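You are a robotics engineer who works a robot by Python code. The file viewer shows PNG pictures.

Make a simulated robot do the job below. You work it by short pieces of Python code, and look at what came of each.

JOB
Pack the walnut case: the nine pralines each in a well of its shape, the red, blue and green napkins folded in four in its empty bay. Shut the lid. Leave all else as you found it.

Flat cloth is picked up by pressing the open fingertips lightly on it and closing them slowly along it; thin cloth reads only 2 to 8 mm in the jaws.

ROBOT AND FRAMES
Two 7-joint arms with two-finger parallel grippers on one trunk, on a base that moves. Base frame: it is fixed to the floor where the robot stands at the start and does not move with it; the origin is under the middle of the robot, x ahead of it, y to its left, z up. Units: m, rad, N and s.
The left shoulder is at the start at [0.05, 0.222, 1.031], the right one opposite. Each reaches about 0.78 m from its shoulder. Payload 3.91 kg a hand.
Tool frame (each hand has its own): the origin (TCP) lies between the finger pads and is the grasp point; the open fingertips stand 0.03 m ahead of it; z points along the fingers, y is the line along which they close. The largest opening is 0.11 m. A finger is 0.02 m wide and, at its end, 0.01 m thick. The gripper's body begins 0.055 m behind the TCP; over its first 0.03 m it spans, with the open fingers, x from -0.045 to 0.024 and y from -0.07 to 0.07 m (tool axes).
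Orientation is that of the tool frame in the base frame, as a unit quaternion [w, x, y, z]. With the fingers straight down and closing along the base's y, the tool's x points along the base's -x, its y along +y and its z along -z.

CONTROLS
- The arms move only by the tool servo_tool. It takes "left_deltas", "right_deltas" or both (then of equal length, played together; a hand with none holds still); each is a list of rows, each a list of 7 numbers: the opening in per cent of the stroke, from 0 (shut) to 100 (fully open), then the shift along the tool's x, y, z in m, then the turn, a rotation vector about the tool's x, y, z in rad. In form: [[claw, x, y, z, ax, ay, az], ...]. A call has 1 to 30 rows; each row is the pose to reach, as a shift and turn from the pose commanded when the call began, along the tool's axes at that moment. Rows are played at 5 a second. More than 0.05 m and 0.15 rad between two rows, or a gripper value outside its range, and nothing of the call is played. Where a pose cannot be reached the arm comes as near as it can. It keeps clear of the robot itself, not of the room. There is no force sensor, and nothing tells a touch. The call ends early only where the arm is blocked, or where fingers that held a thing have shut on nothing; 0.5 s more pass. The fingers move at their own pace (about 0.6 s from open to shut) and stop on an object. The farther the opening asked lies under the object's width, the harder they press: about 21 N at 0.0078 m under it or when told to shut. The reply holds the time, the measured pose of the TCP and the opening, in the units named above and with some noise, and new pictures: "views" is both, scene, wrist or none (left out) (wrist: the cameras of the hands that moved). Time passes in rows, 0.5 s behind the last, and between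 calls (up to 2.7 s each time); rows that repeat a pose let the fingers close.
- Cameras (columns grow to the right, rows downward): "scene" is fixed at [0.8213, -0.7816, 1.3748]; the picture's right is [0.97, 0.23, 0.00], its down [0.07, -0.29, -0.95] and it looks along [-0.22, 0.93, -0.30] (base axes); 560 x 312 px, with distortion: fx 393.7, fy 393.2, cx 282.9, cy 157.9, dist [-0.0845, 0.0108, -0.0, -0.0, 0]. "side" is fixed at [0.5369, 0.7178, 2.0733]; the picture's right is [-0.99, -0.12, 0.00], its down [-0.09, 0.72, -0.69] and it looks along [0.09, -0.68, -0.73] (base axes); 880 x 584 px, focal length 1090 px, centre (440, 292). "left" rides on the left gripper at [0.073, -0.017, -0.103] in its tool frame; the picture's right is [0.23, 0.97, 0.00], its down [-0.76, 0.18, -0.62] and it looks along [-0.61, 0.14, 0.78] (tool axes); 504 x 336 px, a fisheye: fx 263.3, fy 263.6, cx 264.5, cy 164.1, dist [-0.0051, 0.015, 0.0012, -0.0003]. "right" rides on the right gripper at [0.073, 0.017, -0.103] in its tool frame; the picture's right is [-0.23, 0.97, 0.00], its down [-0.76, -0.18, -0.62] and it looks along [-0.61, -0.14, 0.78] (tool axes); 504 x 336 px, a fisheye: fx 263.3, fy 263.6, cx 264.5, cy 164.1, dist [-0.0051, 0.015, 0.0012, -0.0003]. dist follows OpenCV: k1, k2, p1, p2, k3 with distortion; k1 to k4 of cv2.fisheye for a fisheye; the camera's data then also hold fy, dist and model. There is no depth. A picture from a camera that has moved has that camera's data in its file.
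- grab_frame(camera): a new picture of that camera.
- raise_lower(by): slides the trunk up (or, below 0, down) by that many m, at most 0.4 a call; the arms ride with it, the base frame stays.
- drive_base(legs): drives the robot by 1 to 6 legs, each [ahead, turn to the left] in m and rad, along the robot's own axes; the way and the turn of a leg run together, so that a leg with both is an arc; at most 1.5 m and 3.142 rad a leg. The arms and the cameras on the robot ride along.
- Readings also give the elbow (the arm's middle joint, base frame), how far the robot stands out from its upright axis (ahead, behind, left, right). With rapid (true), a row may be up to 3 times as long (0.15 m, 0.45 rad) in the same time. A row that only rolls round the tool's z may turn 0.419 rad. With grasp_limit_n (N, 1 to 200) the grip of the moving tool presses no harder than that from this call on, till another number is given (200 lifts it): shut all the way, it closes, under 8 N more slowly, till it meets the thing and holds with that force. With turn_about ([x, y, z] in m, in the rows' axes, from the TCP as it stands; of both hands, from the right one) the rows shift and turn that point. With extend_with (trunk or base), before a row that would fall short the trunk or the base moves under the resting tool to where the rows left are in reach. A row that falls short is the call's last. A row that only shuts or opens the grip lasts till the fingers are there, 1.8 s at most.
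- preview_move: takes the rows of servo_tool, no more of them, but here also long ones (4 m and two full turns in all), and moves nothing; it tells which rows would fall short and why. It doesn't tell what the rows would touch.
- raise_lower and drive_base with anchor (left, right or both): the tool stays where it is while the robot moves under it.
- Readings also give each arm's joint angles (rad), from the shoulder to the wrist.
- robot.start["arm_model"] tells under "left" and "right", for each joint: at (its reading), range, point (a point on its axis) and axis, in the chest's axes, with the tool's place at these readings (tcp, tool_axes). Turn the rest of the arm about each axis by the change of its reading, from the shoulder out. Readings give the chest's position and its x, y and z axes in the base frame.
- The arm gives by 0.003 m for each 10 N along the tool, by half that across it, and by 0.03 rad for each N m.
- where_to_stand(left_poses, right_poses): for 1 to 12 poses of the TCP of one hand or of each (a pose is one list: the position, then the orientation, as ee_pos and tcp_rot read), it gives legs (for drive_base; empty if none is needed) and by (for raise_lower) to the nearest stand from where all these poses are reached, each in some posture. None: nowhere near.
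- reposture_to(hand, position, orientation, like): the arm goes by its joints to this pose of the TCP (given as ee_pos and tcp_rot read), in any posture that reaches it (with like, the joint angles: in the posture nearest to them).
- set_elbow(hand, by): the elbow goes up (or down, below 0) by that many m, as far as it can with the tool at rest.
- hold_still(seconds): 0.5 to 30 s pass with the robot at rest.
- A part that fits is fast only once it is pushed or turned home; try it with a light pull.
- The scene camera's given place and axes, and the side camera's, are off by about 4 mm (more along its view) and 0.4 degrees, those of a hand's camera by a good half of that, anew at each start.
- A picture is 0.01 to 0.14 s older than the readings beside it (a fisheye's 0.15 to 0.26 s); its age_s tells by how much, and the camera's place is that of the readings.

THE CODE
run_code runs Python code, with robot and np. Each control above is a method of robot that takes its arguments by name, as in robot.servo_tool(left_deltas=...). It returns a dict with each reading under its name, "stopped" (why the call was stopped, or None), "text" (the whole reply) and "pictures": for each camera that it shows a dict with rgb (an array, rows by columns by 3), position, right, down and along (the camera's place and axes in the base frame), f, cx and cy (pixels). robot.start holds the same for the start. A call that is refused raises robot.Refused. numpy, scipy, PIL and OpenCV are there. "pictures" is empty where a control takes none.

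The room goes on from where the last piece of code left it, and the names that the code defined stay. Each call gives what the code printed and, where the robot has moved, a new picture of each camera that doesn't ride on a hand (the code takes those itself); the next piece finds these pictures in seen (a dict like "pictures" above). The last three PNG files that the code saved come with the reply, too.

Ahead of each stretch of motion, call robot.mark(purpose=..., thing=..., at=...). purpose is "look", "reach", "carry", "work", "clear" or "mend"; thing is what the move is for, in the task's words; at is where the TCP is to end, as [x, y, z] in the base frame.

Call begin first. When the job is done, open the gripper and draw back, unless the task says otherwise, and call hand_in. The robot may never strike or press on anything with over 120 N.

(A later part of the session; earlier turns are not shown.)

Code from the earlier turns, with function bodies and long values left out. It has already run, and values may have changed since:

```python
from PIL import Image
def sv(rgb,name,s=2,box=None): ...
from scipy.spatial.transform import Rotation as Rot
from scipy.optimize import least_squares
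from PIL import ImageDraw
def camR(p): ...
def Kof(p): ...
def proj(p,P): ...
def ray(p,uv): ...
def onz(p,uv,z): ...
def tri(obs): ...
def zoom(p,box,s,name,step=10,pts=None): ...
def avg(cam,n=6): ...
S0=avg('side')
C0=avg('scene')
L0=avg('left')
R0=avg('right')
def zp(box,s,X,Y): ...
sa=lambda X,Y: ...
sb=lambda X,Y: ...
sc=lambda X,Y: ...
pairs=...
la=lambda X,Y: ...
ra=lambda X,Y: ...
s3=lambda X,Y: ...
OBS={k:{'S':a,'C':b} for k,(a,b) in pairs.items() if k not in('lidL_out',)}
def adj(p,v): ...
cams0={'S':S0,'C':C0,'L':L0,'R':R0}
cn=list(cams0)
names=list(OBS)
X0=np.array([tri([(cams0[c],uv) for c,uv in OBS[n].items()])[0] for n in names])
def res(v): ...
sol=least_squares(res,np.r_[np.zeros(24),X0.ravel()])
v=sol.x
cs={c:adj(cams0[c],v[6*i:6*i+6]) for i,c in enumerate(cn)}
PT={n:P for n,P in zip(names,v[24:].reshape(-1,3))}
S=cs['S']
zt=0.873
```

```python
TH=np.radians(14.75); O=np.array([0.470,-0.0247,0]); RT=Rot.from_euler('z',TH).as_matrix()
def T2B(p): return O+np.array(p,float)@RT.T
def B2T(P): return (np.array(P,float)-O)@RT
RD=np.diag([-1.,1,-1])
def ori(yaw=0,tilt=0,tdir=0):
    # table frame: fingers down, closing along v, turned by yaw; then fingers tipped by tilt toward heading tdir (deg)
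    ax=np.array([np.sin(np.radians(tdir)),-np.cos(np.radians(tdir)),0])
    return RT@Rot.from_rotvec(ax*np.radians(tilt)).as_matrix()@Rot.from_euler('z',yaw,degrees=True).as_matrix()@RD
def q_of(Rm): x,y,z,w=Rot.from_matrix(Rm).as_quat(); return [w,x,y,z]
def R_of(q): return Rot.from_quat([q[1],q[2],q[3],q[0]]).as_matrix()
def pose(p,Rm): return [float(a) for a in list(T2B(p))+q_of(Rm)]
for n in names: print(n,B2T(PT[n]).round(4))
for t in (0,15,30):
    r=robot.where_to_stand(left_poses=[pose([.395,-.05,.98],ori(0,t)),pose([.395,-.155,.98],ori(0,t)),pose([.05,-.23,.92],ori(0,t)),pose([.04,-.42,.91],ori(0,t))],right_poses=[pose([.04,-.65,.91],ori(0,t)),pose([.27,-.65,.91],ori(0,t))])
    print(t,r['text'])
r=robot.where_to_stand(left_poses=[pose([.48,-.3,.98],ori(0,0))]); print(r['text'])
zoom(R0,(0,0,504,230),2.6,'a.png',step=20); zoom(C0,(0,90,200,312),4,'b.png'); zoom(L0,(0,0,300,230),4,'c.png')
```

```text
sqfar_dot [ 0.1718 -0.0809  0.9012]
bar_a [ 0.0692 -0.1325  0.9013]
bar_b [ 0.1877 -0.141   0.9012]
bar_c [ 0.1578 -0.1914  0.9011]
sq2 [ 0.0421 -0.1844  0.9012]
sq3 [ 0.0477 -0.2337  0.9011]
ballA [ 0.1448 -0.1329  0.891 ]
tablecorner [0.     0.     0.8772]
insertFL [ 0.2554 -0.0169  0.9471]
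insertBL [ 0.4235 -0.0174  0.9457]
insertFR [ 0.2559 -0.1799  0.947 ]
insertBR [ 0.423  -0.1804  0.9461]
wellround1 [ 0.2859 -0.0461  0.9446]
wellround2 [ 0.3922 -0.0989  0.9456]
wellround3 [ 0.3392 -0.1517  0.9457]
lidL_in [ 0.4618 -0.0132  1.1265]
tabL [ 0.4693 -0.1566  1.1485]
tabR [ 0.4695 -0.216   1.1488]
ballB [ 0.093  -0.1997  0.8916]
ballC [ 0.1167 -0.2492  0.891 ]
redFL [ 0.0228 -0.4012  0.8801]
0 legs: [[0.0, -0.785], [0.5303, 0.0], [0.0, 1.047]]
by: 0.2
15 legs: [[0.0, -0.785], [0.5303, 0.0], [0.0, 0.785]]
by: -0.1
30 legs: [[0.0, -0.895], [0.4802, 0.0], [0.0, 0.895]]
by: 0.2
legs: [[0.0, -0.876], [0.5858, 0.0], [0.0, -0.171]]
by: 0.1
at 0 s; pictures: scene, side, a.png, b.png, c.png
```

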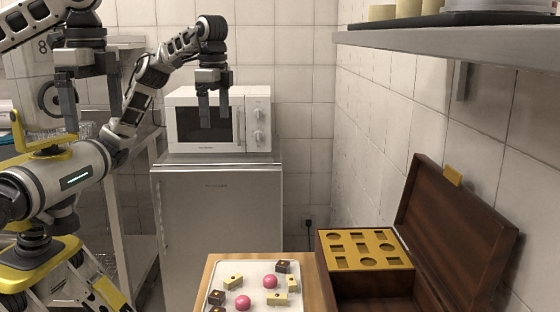

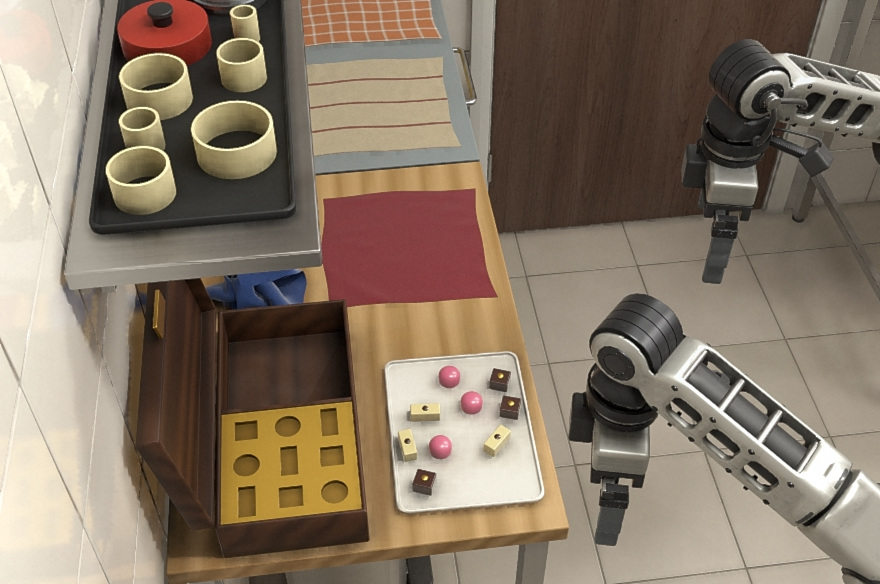

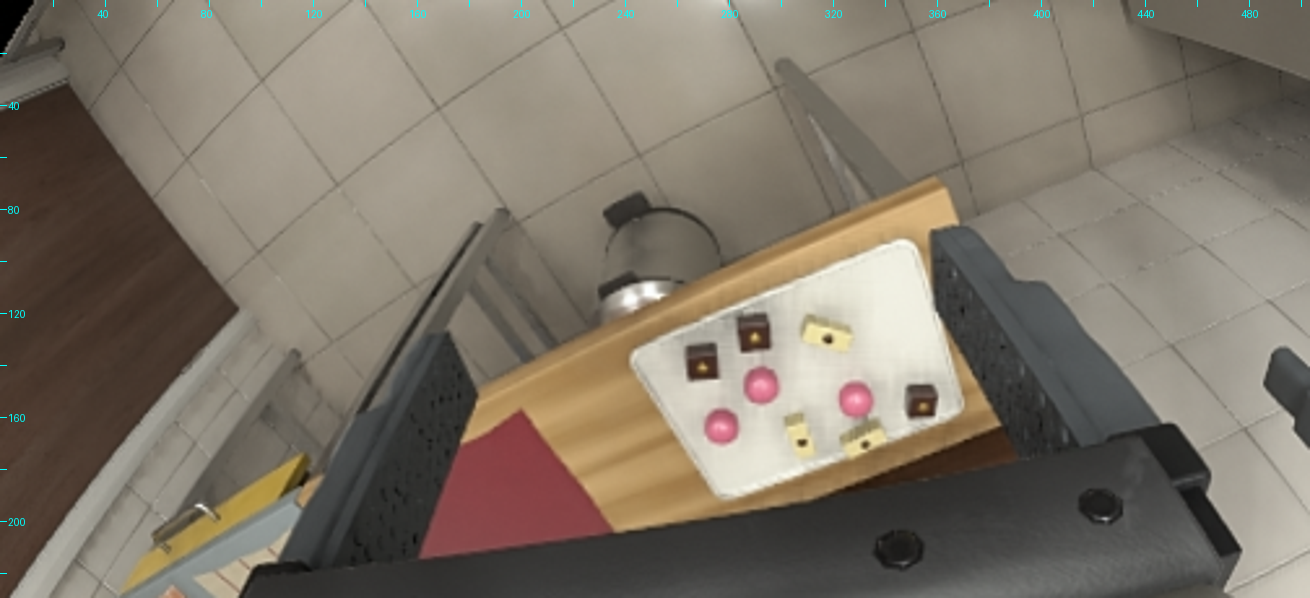

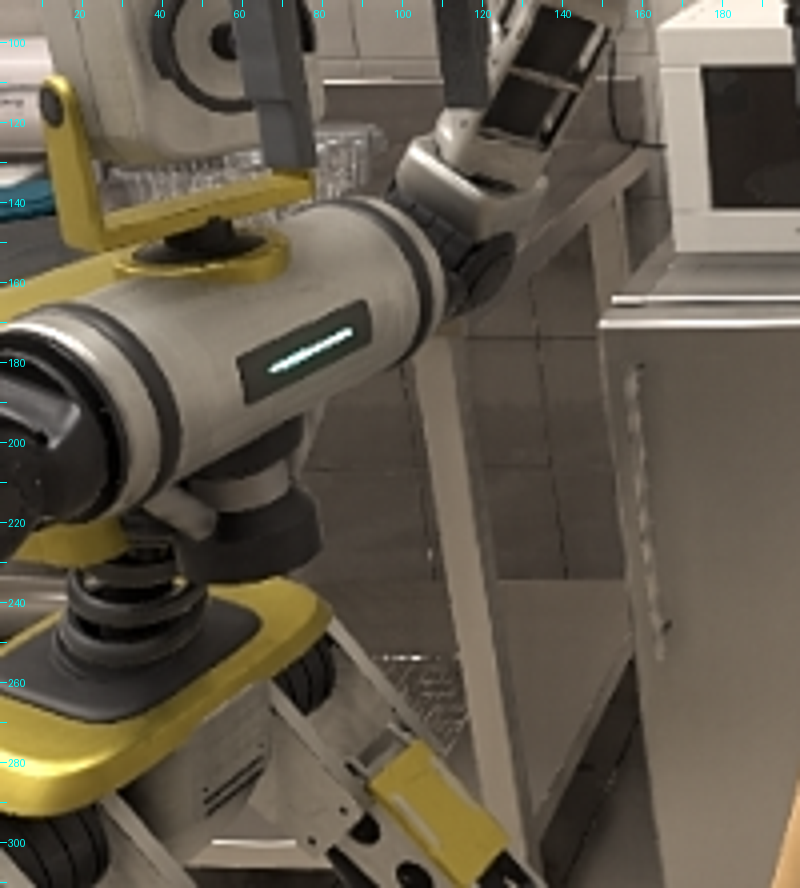

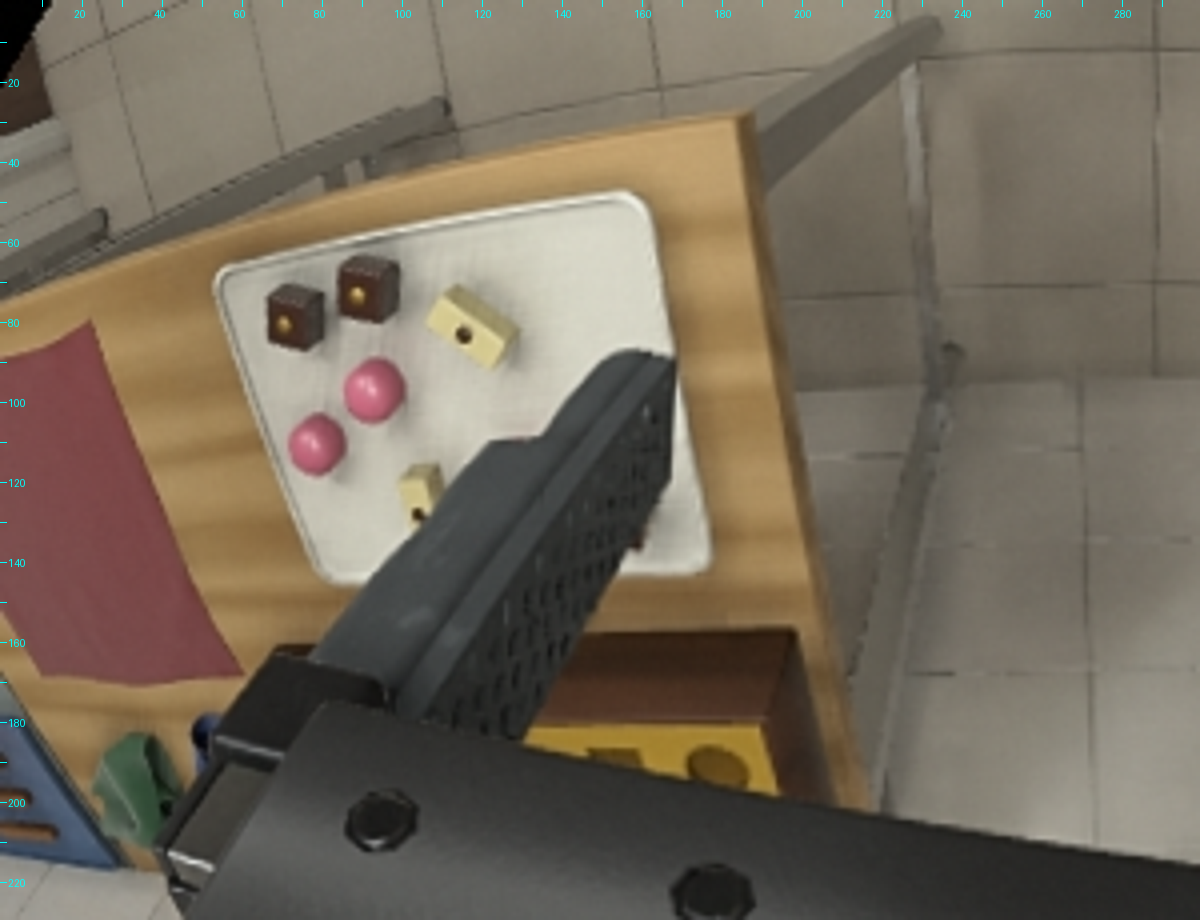

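```python
Rr=cs['R']; Ll=cs['L']; C=cs['C']
f26=lambda X,Y:(X/2.6-.5,Y/2.6-.5)
print('legs, pot',B2T(onz(Rr,[f26(783,62),f26(503,211),f26(478,225),f26(295,352),f26(660,212),f26(240,310),f26(68,82),f26(1130,20)],0)).round(3))
print('side floor',B2T(onz(S,[(800,220),(880,300),(500,232),(770,208),(879,583),(570,583)],0)).round(3))
for y in (0.1,0.15,0.2):
    d=ray(C,(130,310))[0]; print((C['position']+d*(y-C['position'][1])/d[1]).round(3))
AM=robot.start['arm_model']
def fk(hand,q):
    m=AM[hand]; Rm=np.eye(3); t=np.zeros(3); pts=[]
    for i in range(7):
        a=np.array(m['axis'][i]); a=a/np.linalg.norm(a); p=np.array(m['point'][i]); pts.append(Rm@p+t)
        Ri=Rot.from_rotvec(a*(q[i]-m['at'][i])).as_matrix()
        t=Rm@(p-Ri@p)+t; Rm=Rm@Ri
    return Rm@np.array(m['tcp'])+t, Rm@np.array(m['tool_axes']).T, pts
def ik(hand,P,Rm,q0,w=0.002):
    lo,hi=np.array(AM[hand]['range']).T; q0=np.clip(q0,lo+1e-3,hi-1e-3)
    def f(q):
        p,r,_=fk(hand,q); return np.r_[p-P,0.2*Rot.from_matrix(r@Rm.T).as_rotvec(),w*(q-q0)]
    s=least_squares(f,q0,bounds=(lo,hi),max_nfev=60); return s.x,np.linalg.norm(s.fun[:6])
for h in ('left','right'):
    print(h,fk(h,np.zeros(7))[0].round(3),fk(h,np.zeros(7))[1].round(2))
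pts=np.vstack([proj(S,L0['position']),proj(S,R0['position'])])
zoom(S0,(540,20,880,560),2.2,'a.png',step=20,pts=pts)
zoom(C0,(0,0,260,150),5,'b.png',step=20,pts=np.vstack([proj(C,L0['position']),proj(C,R0['position'])]))
```

```text
legs, pot [[ 0.024 -0.029  0.   ]
 [ 0.028 -0.682  0.   ]
 [ 0.025 -0.749  0.   ]
 [ 0.029 -1.4    0.   ]
 [ 0.197 -0.393  0.   ]
 [-0.154 -1.454  0.   ]
 [-0.94  -1.451  0.   ]
 [ 0.199  0.719  0.   ]]
side floor [[-1.036 -1.391  0.   ]
 [-1.134 -1.07   0.   ]
 [-0.196 -1.452  0.   ]
 [-0.97  -1.45   0.   ]
 [-0.804 -0.296  0.   ]
 [-0.162 -0.38   0.   ]]
[0.126 0.1   0.545]
[0.087 0.15  0.497]
[0.047 0.2   0.45 ]
left [ 0.05   0.222 -0.776] [[-1.  0.  0.]
 [ 0.  1.  0.]
 [-0.  0. -1.]]
right [ 0.05  -0.222 -0.776] [[-1. -0.  0.]
 [-0.  1.  0.]
 [-0.  0. -1.]]
at 0 s; pictures: a.png, b.png
```

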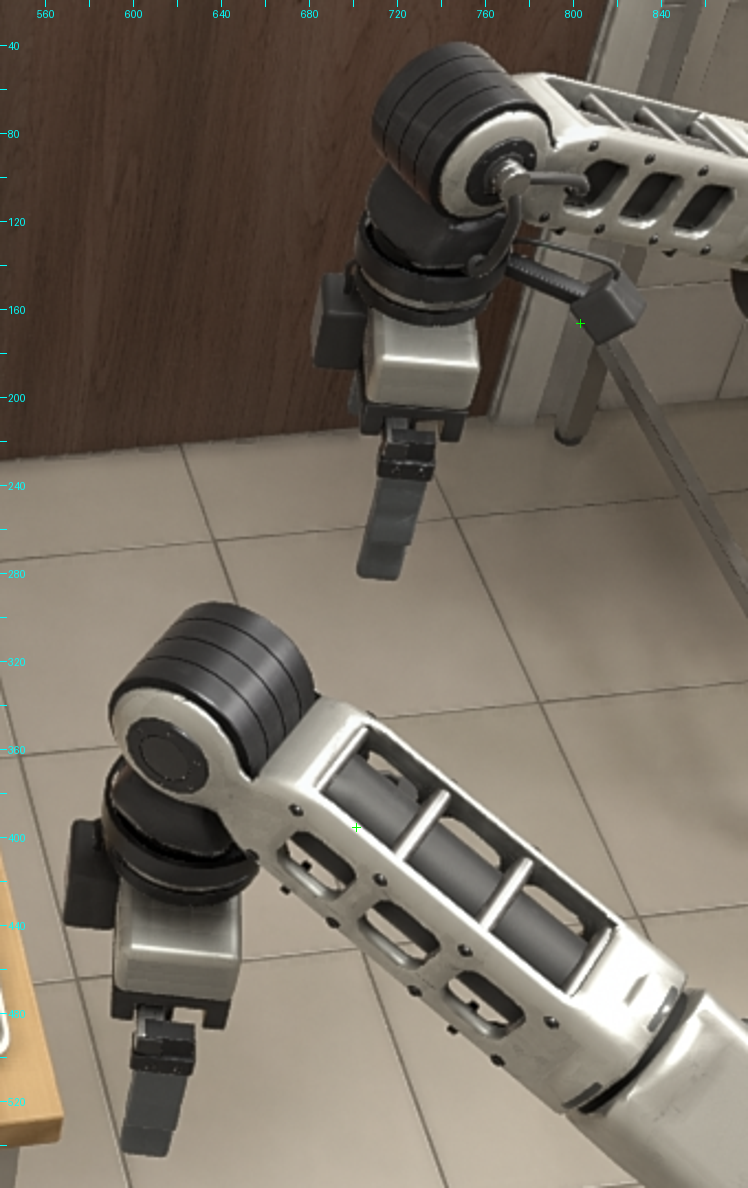

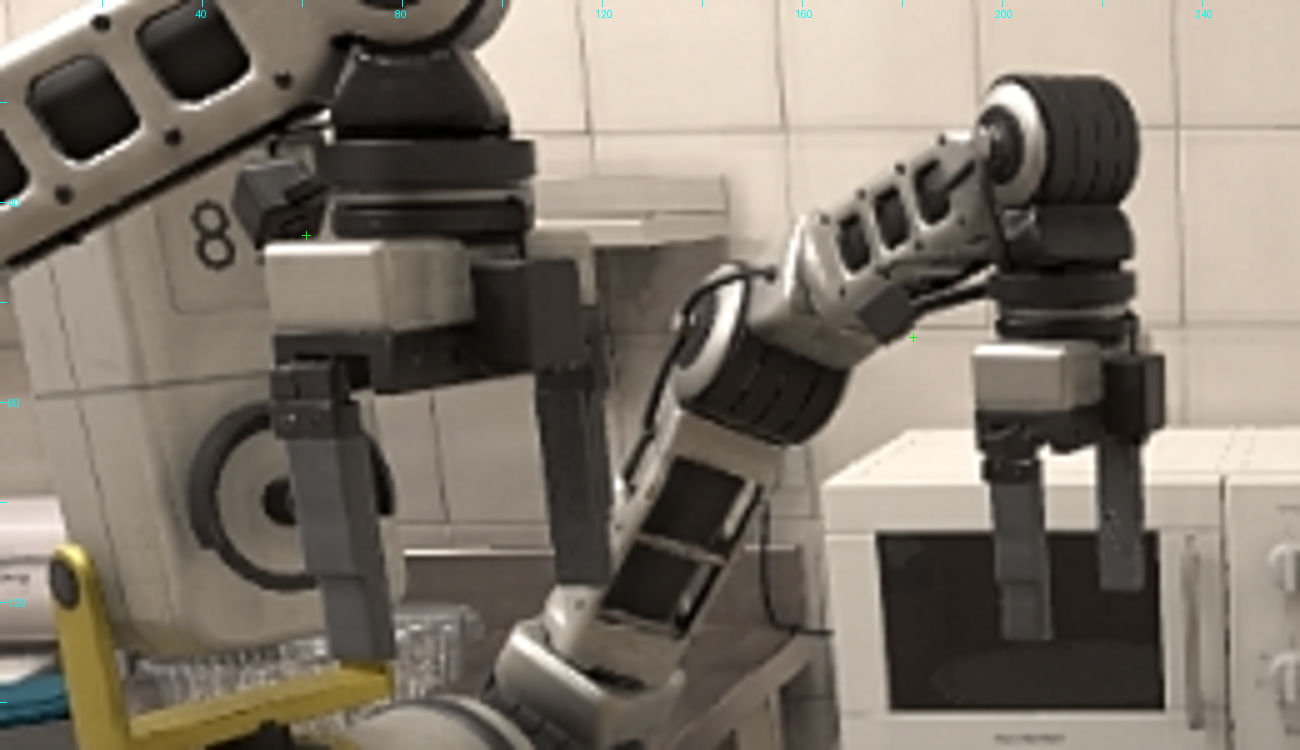

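```python
Q0={'left':np.array(robot.start['left_joint angles']),'right':np.array(robot.start['right_joint angles'])}
def chk(hand,p,Rm,st,zc,hd=0,q0=None):
    Rc=RT@Rot.from_euler('z',hd,degrees=True).as_matrix(); c=T2B([st[0],st[1],zc])
    best=None
    for j7 in (0.5,-2.5,2.5):
        q=(Q0[hand] if q0 is None else q0).copy(); q[6]=j7
        q,e=ik(hand,Rc.T@(T2B(p)-c),Rc.T@Rm,q)
        if best is None or e<best[1]-1e-4: best=(q,e)
        if e<5e-4: break
    return best
tests=[('left',[.392,-.046,.975],ori(180,25,15)),('left',[.392,-.046,1.02],ori(180,25,15)),('left',[.392,-.046,.975],ori(180,25,0)),('left',[.392,-.152,.975],ori(180,25,0)),('left',[.339,-.046,.975],ori(180,15,0)),('left',[.286,-.152,.975],ori(90,0,0)),
('left',[.045,-.2,.91],ori(180,25,0)),('left',[.045,-.2,.91],ori(180,0,0)),('left',[.04,-.42,.91],ori(180)),('left',[.27,-.43,.91],ori(180)),('left',[.34,-.27,.92],ori(180)),('right',[.04,-.65,.91],ori(180)),('right',[.27,-.65,.91],ori(180)),('right',[.36,-.45,.91],ori(180,25)),('right',[.36,-.6,.91],ori(180,20))]
for st in ((-.27,-.42),(-.24,-.38)):
  for zc in (1.03,1.15,1.22):
    print(st,zc)
    for h,p,Rm in tests:
        q,e=chk(h,p,Rm,st,zc); print('  ',h,p,round(e,4),q.round(2))
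```

```text
(-0.27, -0.42) 1.03
   left [0.392, -0.046, 0.975] 0.0 [ 2.09  0.44 -2.57  0.72 -0.83  1.09  0.03]
   left [0.392, -0.046, 1.02] 0.0 [ 2.1   0.39 -2.57  0.56 -0.78  1.21 -0.04]
   left [0.392, -0.046, 0.975] 0.0 [ 2.07  0.48 -2.53  0.68 -0.74  1.09 -0.04]
   left [0.392, -0.152, 0.975] 0.0 [ 2.14  0.35 -2.54  0.88 -0.78  1.01  0.23]
   left [0.339, -0.046, 0.975] 0.0 [ 2.19  0.55 -2.57  0.88 -0.78  1.23  0.03]
   left [0.286, -0.152, 0.975] 0.0 [ 2.18  0.49 -2.33  1.06 -0.9   1.5  -1.23]
   left [0.045, -0.2, 0.91] 0.0199 [ 2.6   1.06 -2.37  2.51 -1.56  1.21  1.32]
   left [0.045, -0.2, 0.91] 0.0001 [ 2.69  0.83 -2.57  2.31 -1.06  1.15  1.  ]
   left [0.04, -0.42, 0.91] 0.0001 [ 2.69 -0.08 -2.34  2.   -0.38  0.79  1.04]
   left [0.27, -0.43, 0.91] 0.0 [ 2.08 -0.18 -2.44  0.88 -0.54  1.31  0.67]
   left [0.34, -0.27, 0.92] 0.0 [ 1.95  0.06 -2.49  0.62 -0.62  1.46  0.31]
   right [0.04, -0.65, 0.91] 0.0001 [ 2.7   0.9  -2.57  2.32 -1.1   1.2   1.  ]
   right [0.27, -0.65, 0.91] 0.0 [ 2.23  0.39 -2.57  1.27 -0.73  1.21  0.4 ]
   right [0.36, -0.45, 0.91] 0.0 [ 2.09 -0.12 -2.56  0.96 -0.77  0.88  0.74]
   right [0.36, -0.6, 0.91] 0.0 [ 2.13  0.23 -2.57  1.1  -0.81  0.91  0.49]
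(-0.27, -0.42) 1.15
   left [0.392, -0.046, 0.975] 0.0 [ 1.92  0.49 -2.57  0.85 -0.93  0.83  0.14]
   left [0.392, -0.046, 1.02] 0.0 [ 2.    0.49 -2.57  0.83 -0.9   0.92  0.11]
   left [0.392, -0.046, 0.975] 0.0 [ 1.91  0.53 -2.55  0.82 -0.78  0.82  0.01]
   left [0.392, -0.152, 0.975] 0.0 [ 1.97  0.38 -2.57  1.   -0.89  0.76  0.33]
   left [0.339, -0.046, 0.975] 0.0 [ 2.02  0.6  -2.57  1.01 -0.86  0.97  0.09]
   left [0.286, -0.152, 0.975] 0.0 [ 2.01  0.52 -2.38  1.18 -0.97  1.23 -1.17]
   left [0.045, -0.2, 0.91] 0.0184 [ 1.99  1.06 -2.37  2.51 -2.22  1.13  1.59]
   left [0.045, -0.2, 0.91] 0.0001 [ 2.24  0.84 -2.57  2.32 -1.54  0.96  1.25]
   left [0.04, -0.42, 0.91] 0.0001 [ 2.48 -0.35 -2.53  2.02 -0.34  0.41  1.  ]
   left [0.27, -0.43, 0.91] 0.0 [ 1.86 -0.2  -2.51  0.9  -0.62  1.09  0.7 ]
   left [0.34, -0.27, 0.92] 0.0 [ 1.77  0.06 -2.53  0.67 -0.66  1.22  0.33]
   right [0.04, -0.65, 0.91] 0.0001 [ 2.25  0.91 -2.57  2.34 -1.56  1.    1.22]
   right [0.27, -0.65, 0.91] 0.0 [ 1.99  0.4  -2.57  1.29 -0.85  0.99  0.46]
   right [0.36, -0.45, 0.91] 0.0001 [ 1.85 -0.13 -2.57  0.95 -1.    0.72  0.89]
   right [0.36, -0.6, 0.91] 0.0001 [ 1.9   0.23 -2.57  1.1  -0.98  0.71  0.61]
(-0.27, -0.42) 1.22
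   left [0.392, -0.046, 0.975] 0.0 [ 1.77  0.47 -2.57  0.8  -0.93  0.72  0.15]
   left [0.392, -0.046, 1.02] 0.0 [ 1.87  0.49 -2.57  0.84 -0.94  0.79  0.15]
   left [0.392, -0.046, 0.975] 0.0 [ 1.76  0.51 -2.53  0.77 -0.77  0.71 -0.01]
   left [0.392, -0.152, 0.975] 0.0001 [ 1.82  0.36 -2.57  0.95 -0.93  0.64  0.36]
   left [0.339, -0.046, 0.975] 0.0 [ 1.87  0.59 -2.57  0.98 -0.86  0.84  0.09]
   left [0.286, -0.152, 0.975] 0.0 [ 1.88  0.51 -2.41  1.17 -1.    1.1  -1.17]
   left [0.045, -0.2, 0.91] 0.0001 [ 1.68  1.03 -2.39  2.47 -2.63  1.14  1.77]
   left [0.045, -0.2, 0.91] 0.0001 [ 1.97  0.81 -2.54  2.24 -1.79  0.88  1.37]
   left [0.04, -0.42, 0.91] 0.0002 [ 2.18 -0.34 -2.57  1.95 -0.93  0.36  1.5 ]
   left [0.27, -0.43, 0.91] 0.0 [ 1.69 -0.23 -2.56  0.8  -0.66  1.02  0.69]
   left [0.34, -0.27, 0.92] 0.0 [ 1.6   0.02 -2.54  0.54 -0.67  1.16  0.3 ]
   right [0.04, -0.65, 0.91] 0.0001 [ 1.98  0.86 -2.56  2.26 -1.81  0.89  1.35]
   right [0.27, -0.65, 0.91] 0.0 [ 1.82  0.37 -2.57  1.21 -0.89  0.88  0.47]
   right [0.36, -0.45, 0.91] 0.0001 [ 1.66 -0.15 -2.57  0.82 -1.11  0.67  0.93]
   right [0.36, -0.6, 0.91] 0.0001 [ 1.73  0.2  -2.57  1.   -1.03  0.63  0.63]
(-0.24, -0.38) 1.03
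   left [0.392, -0.046, 0.975] 0.0 [ 2.24  0.49 -2.57  1.06 -0.97  1.01  0.27]
   left [0.392, -0.046, 1.02] 0.0 [ 2.28  0.46 -2.57  0.96 -0.9   1.11  0.2 ]
   left [0.392, -0.046, 0.975] 0.0 [ 2.24  0.53 -2.57  1.05 -0.85  0.98  0.18]
   left [0.392, -0.152, 0.975] 0.0 [ 2.26  0.34 -2.57  1.14 -0.84  0.93  0.42]
   left [0.339, -0.046, 0.975] 0.0 [ 2.32  0.59 -2.57  1.18 -0.87  1.16  0.23]
   left [0.286, -0.152, 0.975] 0.0 [ 2.24  0.51 -2.29  1.27 -0.92  1.46 -1.06]
   left [0.045, -0.2, 0.91] 0.0367 [ 2.51  0.83 -2.2   2.51 -1.43  1.2   1.52]
   left [0.045, -0.2, 0.91] 0.0001 [ 2.76  0.63 -2.57  2.4  -0.93  0.97  1.09]
   left [0.04, -0.42, 0.91] 0.0001 [ 2.73 -0.19 -2.25  1.98 -0.29  0.78  1.1 ]
   left [0.27, -0.43, 0.91] 0.0 [ 2.12 -0.24 -2.42  0.95 -0.51  1.27  0.76]
   left [0.34, -0.27, 0.92] 0.0 [ 2.06  0.05 -2.49  0.87 -0.61  1.35  0.46]
   right [0.04, -0.65, 0.91] 0.0001 [ 2.77  1.23 -2.57  2.42 -1.22  1.45  0.98]
   right [0.27, -0.65, 0.91] 0.0 [ 2.3   0.56 -2.57  1.43 -0.85  1.21  0.43]
   right [0.36, -0.45, 0.91] 0.0001 [ 2.22  0.01 -2.57  1.26 -0.87  0.77  0.83]
   right [0.36, -0.6, 0.91] 0.0 [ 2.22  0.38 -2.57  1.31 -0.93  0.87  0.54]
(-0.24, -0.38) 1.15
   left [0.392, -0.046, 0.975] 0.0001 [ 2.04  0.53 -2.57  1.15 -1.14  0.78  0.42]
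   left [0.392, -0.046, 1.02] 0.0001 [ 2.12  0.53 -2.57  1.14 -1.08  0.86  0.37]
   left [0.392, -0.046, 0.975] 0.0001 [ 2.04  0.58 -2.57  1.14 -0.99  0.73  0.29]
   left [0.392, -0.152, 0.975] 0.0001 [ 2.06  0.37 -2.57  1.23 -1.04  0.7   0.58]
   left [0.339, -0.046, 0.975] 0.0001 [ 2.12  0.64 -2.57  1.29 -1.01  0.9   0.32]
   left [0.286, -0.152, 0.975] 0.0 [ 2.07  0.53 -2.37  1.39 -1.01  1.18 -1.  ]
   left [0.045, -0.2, 0.91] 0.0368 [ 1.87  0.81 -2.23  2.51 -2.15  1.25  1.82]
   left [0.045, -0.2, 0.91] 0.0001 [ 2.21  0.7  -2.5   2.42 -1.58  0.91  1.5 ]
   left [0.04, -0.42, 0.91] 0.0001 [ 2.47 -0.4  -2.38  1.99 -0.49  0.46  1.27]
   left [0.27, -0.43, 0.91] 0.0 [ 1.9  -0.28 -2.51  0.97 -0.59  1.06  0.8 ]
   left [0.34, -0.27, 0.92] 0.0 [ 1.87  0.04 -2.54  0.91 -0.67  1.12  0.49]
   right [0.04, -0.65, 0.91] 0.0001 [ 2.27  1.24 -2.57  2.43 -1.68  1.2   1.1 ]
   right [0.27, -0.65, 0.91] 0.0 [ 2.04  0.56 -2.57  1.45 -0.98  0.97  0.49]
   right [0.36, -0.45, 0.91] 0.0001 [ 1.96  0.01 -2.57  1.25 -1.19  0.63  1.07]
   right [0.36, -0.6, 0.91] 0.0001 [ 1.97  0.38 -2.57  1.31 -1.14  0.67  0.69]
(-0.24, -0.38) 1.22
   left [0.392, -0.046, 0.975] 0.0001 [ 1.89  0.52 -2.57  1.12 -1.2   0.66  0.48]
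   left [0.392, -0.046, 1.02] 0.0001 [ 1.99  0.53 -2.57  1.15 -1.16  0.74  0.44]
   left [0.392, -0.046, 0.975] 0.0001 [ 1.89  0.56 -2.57  1.11 -1.02  0.61  0.31]
   left [0.392, -0.152, 0.975] 0.0001 [ 1.91  0.36 -2.57  1.19 -1.15  0.6   0.66]
   left [0.339, -0.046, 0.975] 0.0001 [ 1.97  0.63 -2.57  1.26 -1.06  0.77  0.35]
   left [0.286, -0.152, 0.975] 0.0 [ 1.94  0.5  -2.41  1.37 -1.06  1.04 -0.98]
   left [0.045, -0.2, 0.91] 0.0071 [ 1.57  0.83 -2.33  2.51 -2.65  1.3   1.97]
   left [0.045, -0.2, 0.91] 0.0001 [ 1.85  0.74 -2.41  2.33 -1.89  0.96  1.6 ]
   left [0.04, -0.42, 0.91] 0.0002 [ 2.16 -0.4  -2.44  1.92 -1.05  0.45  1.72]
   left [0.27, -0.43, 0.91] 0.0 [ 1.73 -0.31 -2.56  0.87 -0.65  0.98  0.8 ]
   left [0.34, -0.27, 0.92] 0.0 [ 1.71  0.01 -2.56  0.82 -0.69  1.03  0.48]
   right [0.04, -0.65, 0.91] 0.0001 [ 1.98  1.15 -2.57  2.35 -1.91  1.02  1.21]
   right [0.27, -0.65, 0.91] 0.0 [ 1.87  0.53 -2.57  1.38 -1.03  0.85  0.5 ]
   right [0.36, -0.45, 0.91] 0.0001 [ 1.78 -0.01 -2.57  1.15 -1.35  0.58  1.16]
   right [0.36, -0.6, 0.91] 0.0001 [ 1.8   0.35 -2.57  1.22 -1.22  0.57  0.74]
at 0 s; pictures: none, as the robot has not moved
```

```python
LOG=[]
def show(r):
    if r['stopped']: print('STOPPED:',r['stopped'])
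    for h in ('left','right'):
        print(h,B2T(r[h+'_ee_pos']).round(4),'open',r[h+'_opening'],'q',np.round(r[h+'_joint angles'],2),'elb',B2T(r[h+'_elbow']).round(2))
    b=r['robot x, y, heading']; print('t',r['time_s'],'base',B2T([b[0],b[1],0])[:2].round(3),round(np.degrees(b[2]-TH),1),'chest z',r['chest position'][2],'out',r['stands out'])
robot.mark(purpose='reach',thing='pralines',at=[float(a) for a in T2B([.1,-.25,1.2])])
g=T2B([-.42,-.42,0]); d=g[:2]-np.array([0,0.002]); a=np.arctan2(d[1],d[0])+0.003
print(a,np.linalg.norm(d))
r=robot.drive_base(legs=[[0,float(a)],[float(np.linalg.norm(d)),0]]); show(r); print(r['text'])
```

```text
-1.2613905126782312 0.5661617448049922
left [-0.2885 -0.8714  1.1968] open 0.11 q [ 2.59  0.08 -2.35  0.85 -0.46  1.9  -2.61] elb [-0.17 -0.63  1.28]
right [-0.5937 -0.7857  1.2544] open 0.11 q [ 2.92  0.35 -2.4   1.16 -0.45  2.01 -2.64] elb [-0.72 -0.57  1.3 ]
t 6.4 base [-0.416 -0.421] -86.9 chest z 1.0314 out [0.5, 0.29, 0.3, 0.38]
time_s: 6.4
left_ee_pos: [0.4129, -0.9408, 1.1968]
left_tcp_rot: [0.0, 0.591, 0.807, 0.0]
left_opening: 0.11
left_joint angles: [2.588, 0.079, -2.351, 0.848, -0.459, 1.895, -2.613]
left_elbow: [0.463, -0.679, 1.277]
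right_ee_pos: [0.0959, -0.9357, 1.2544]
right_tcp_rot: [0.001, 0.591, 0.807, 0.0]
right_opening: 0.11
right_joint angles: [2.92, 0.349, -2.405, 1.155, -0.452, 2.011, -2.635]
right_elbow: [-0.082, -0.756, 1.305]
trunk travel left (down, up): [-0.273, 0.209]
robot x, y, heading: [0.1748, -0.5378, -1.26]
stands out: [0.5, 0.29, 0.3, 0.38]
chest position: [0.1764, -0.5404, 1.0314]
chest axes: [[0.3027, -0.9531, 0.0006], [0.9531, 0.3027, 0.0], [-0.0001, 0.0006, 1.0]]
at 6 s; pictures: scene, side
```

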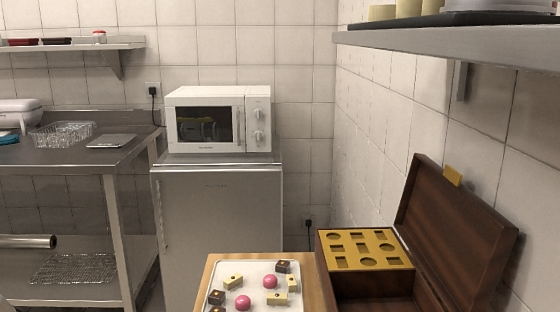

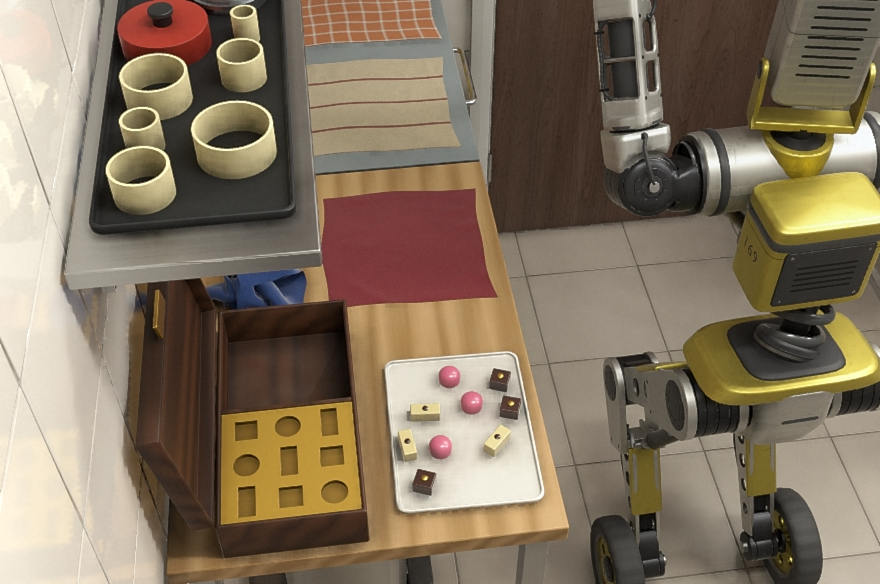

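```python
def onu(p,uv,u,ax=0):
    d=ray(p,uv)@RT; o=B2T(p['position']); return o+d*((u-o[ax])/d[:,ax])[:,None]
print(onu(S,[(612,358),(600,570)],-0.416+0.2).round(3))
r=robot.drive_base(legs=[[0,float(TH+1.26)],[0.146,0]]); show(r)
L1=avg('left'); R1=avg('right')
sv(L1['rgb'],'l.png'); sv(R1['rgb'],'r.png')
```

```text
[[-0.216 -0.508  0.573]
 [-0.216 -0.367  0.066]]
left [ 0.1829 -0.2994  1.1951] open 0.11 q [ 2.59  0.08 -2.35  0.85 -0.46  1.9  -2.61] elb [-0.06 -0.18  1.28]
right [ 0.0926 -0.6034  1.253 ] open 0.11 q [ 2.92  0.35 -2.4   1.16 -0.45  2.01 -2.63] elb [-0.13 -0.73  1.3 ]
t 11.4 base [-0.268 -0.417] 2.0 chest z 1.0314 out [0.5, 0.29, 0.3, 0.38]
at 11 s; pictures: scene, side, l.png, r.png
```

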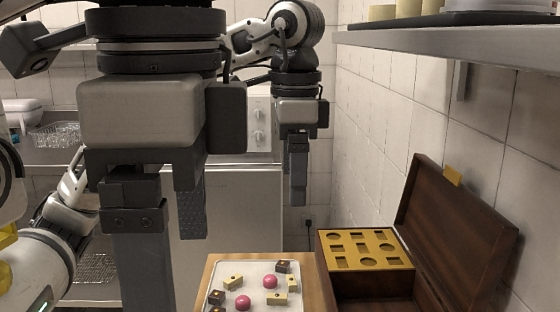

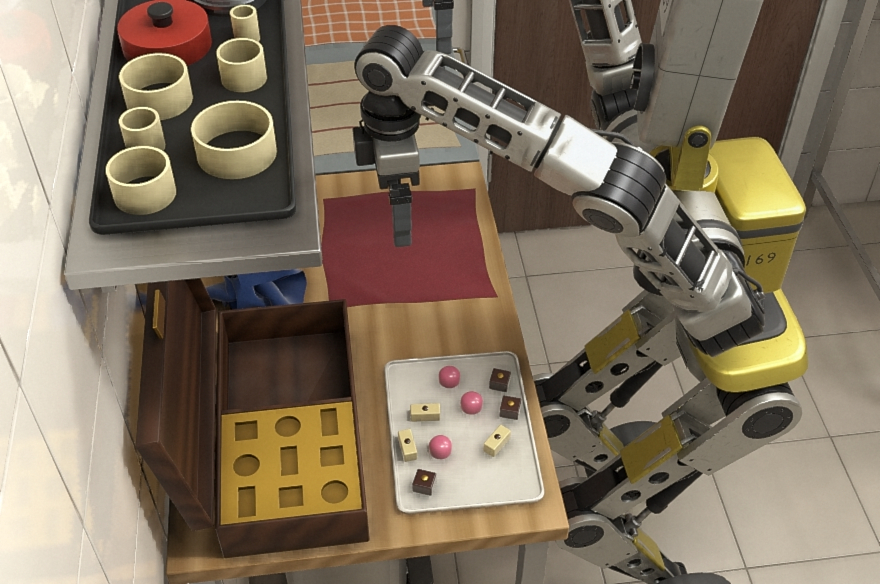

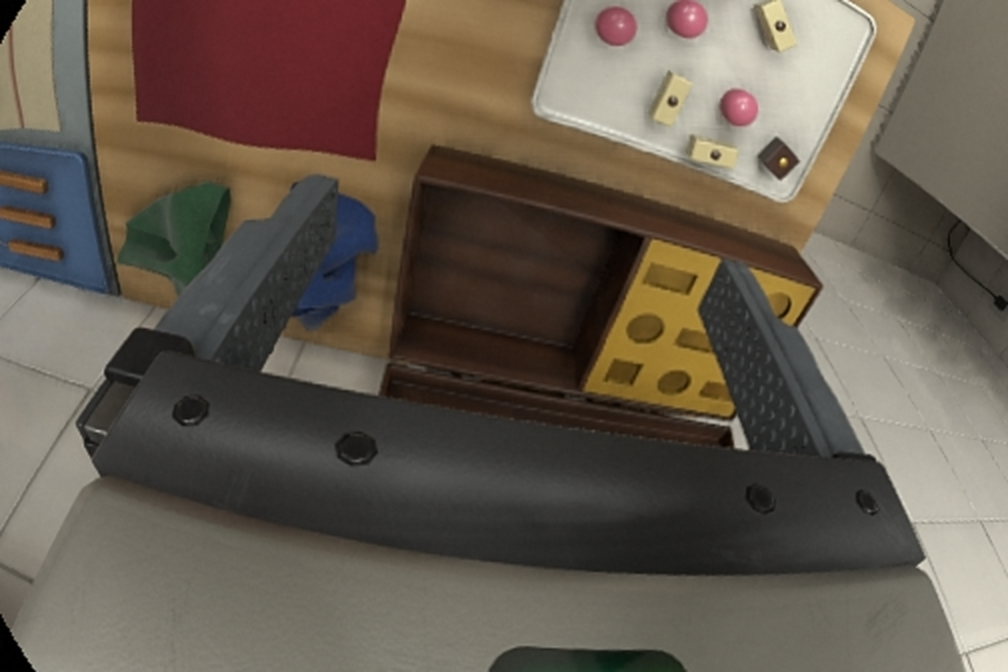

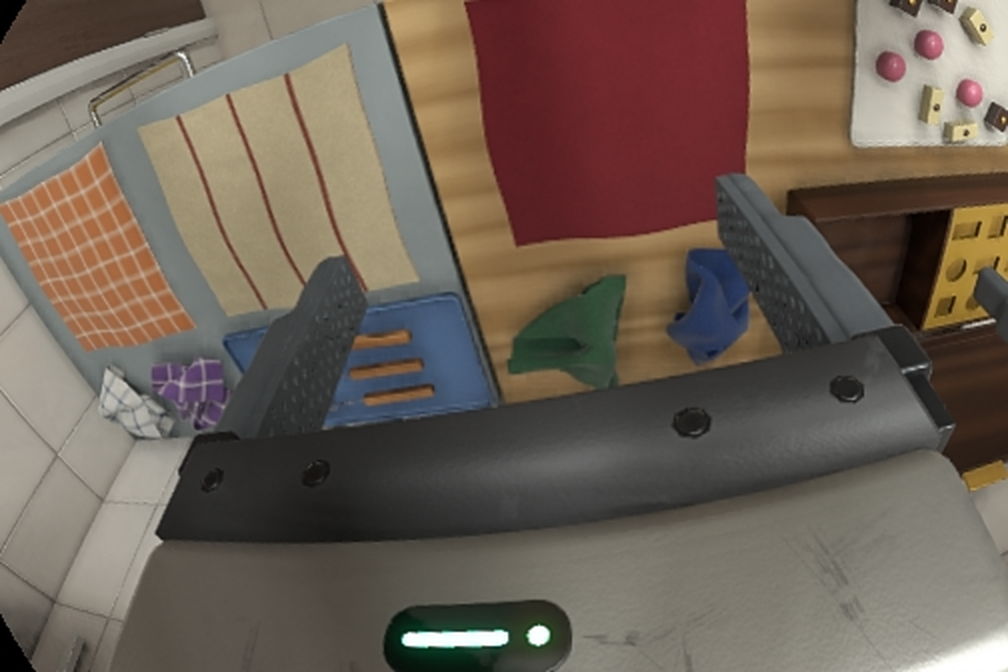

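```python
zoom(L1,(260,0,460,110),6,'a.png'); zoom(L1,(190,60,420,230),5,'b.png'); zoom(R1,(220,100,400,210),6,'c.png')
P={}
def quad(p,pts,z):
    X=B2T(onz(p,pts,z))[:,:2]; c=X.mean(0); e1=(X[1]-X[0]+X[2]-X[3])/2; e2=(X[3]-X[0]+X[2]-X[1])/2
    return c.round(4),np.linalg.norm(e1).round(4),np.linalg.norm(e2).round(4),np.degrees(np.arctan2(e1[1],e1[0])).round(1),np.degrees(np.arctan2(e2[1],e2[0])).round(1)
Q={'sq1':[(239,646),(328,662),(307,737),(215,720)],'sq2':[(669,279),(753,291),(737,360),(650,346)],'sq3':[(618,142),(704,156),(685,222),(599,206)],
'bar_a':[(657,423),(704,452),(620,545),(571,517)],'bar_b':[(141,453),(203,444),(235,563),(172,573)],'bar_c':[(203,320),(349,316),(350,366),(203,368)]}
for k,v_ in Q.items(): print(k,quad(S,[sb(*a) for a in v_],0.8995))
W={'w_sqBR':[(419,608),(508,601),(511,676),(421,684)],'w_rFR':[(761,557),(824,551),(833,658),(768,664)],'w_rM':[(600,710),(666,703),(673,817),(606,823)],'w_sqFM':[(759,710),(849,702),(857,777),(766,786)],'w_rBL':[(432,871),(501,864),(503,984),(434,991)],'w_sqML':[(595,871),(690,862),(695,942),(599,952)]}
for k,v_ in W.items(): print(k,quad(S,[sa(*a) for a in v_],0.946))
# heights
def vh(p,top,bot,ztop):
    X=onz(p,top,ztop)[0]; zs=np.linspace(ztop-.1,ztop,1001); uv=proj(p,np.c_[np.tile(X[:2],(1001,1)),zs]); return round(ztop-zs[np.argmin(np.linalg.norm(uv-bot,axis=1))],4)
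print('sq h',vh(S,sb(307,737),sb(307,776),.8995),'bar h',vh(S,sb(350,366),sb(350,402),.8995),'well d',vh(S,sa(640,866),sa(640,881),.946),vh(C,sc(585,420),sc(586,433),.946),'bay d',vh(S,sa(600,149),sa(602,271),.948))
```

```text
sq1 (array([ 0.1721, -0.0815]), np.float64(0.0237), np.float64(0.0233), np.float64(160.3), np.float64(68.8))
sq2 (array([ 0.0423, -0.185 ]), np.float64(0.0234), np.float64(0.0238), np.float64(161.6), np.float64(68.5))
sq3 (array([ 0.0479, -0.2339]), np.float64(0.0242), np.float64(0.0239), np.float64(159.8), np.float64(67.6))
bar_a (array([ 0.0686, -0.1332]), np.float64(0.0154), np.float64(0.0383), np.float64(135.8), np.float64(44.6))
bar_b (array([ 0.1873, -0.1411]), np.float64(0.0167), np.float64(0.0394), np.float64(-177.0), np.float64(95.8))
bar_c (array([ 0.1576, -0.1921]), np.float64(0.0395), np.float64(0.0165), np.float64(174.0), np.float64(83.5))
w_sqBR (array([ 0.3918, -0.1517]), np.float64(0.0283), np.float64(0.0299), np.float64(178.5), np.float64(91.0))
w_rFR (array([ 0.2863, -0.1517]), np.float64(0.0205), np.float64(0.0428), np.float64(179.2), np.float64(90.0))
w_rM (array([ 0.3393, -0.0982]), np.float64(0.0206), np.float64(0.0429), np.float64(179.3), np.float64(90.7))
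w_sqFM (array([ 0.286 , -0.0985]), np.float64(0.0282), np.float64(0.0288), np.float64(179.0), np.float64(91.1))
w_rBL (array([ 0.3919, -0.0451]), np.float64(0.0207), np.float64(0.0426), np.float64(179.3), np.float64(90.3))
w_sqML (array([ 0.3386, -0.0453]), np.float64(0.0288), np.float64(0.0288), np.float64(179.2), np.float64(90.6))
sq h 0.0179 bar h 0.016 well d 0.0079 0.0079 bay d 0.0637
at 11 s; pictures: a.png, b.png, c.png
```

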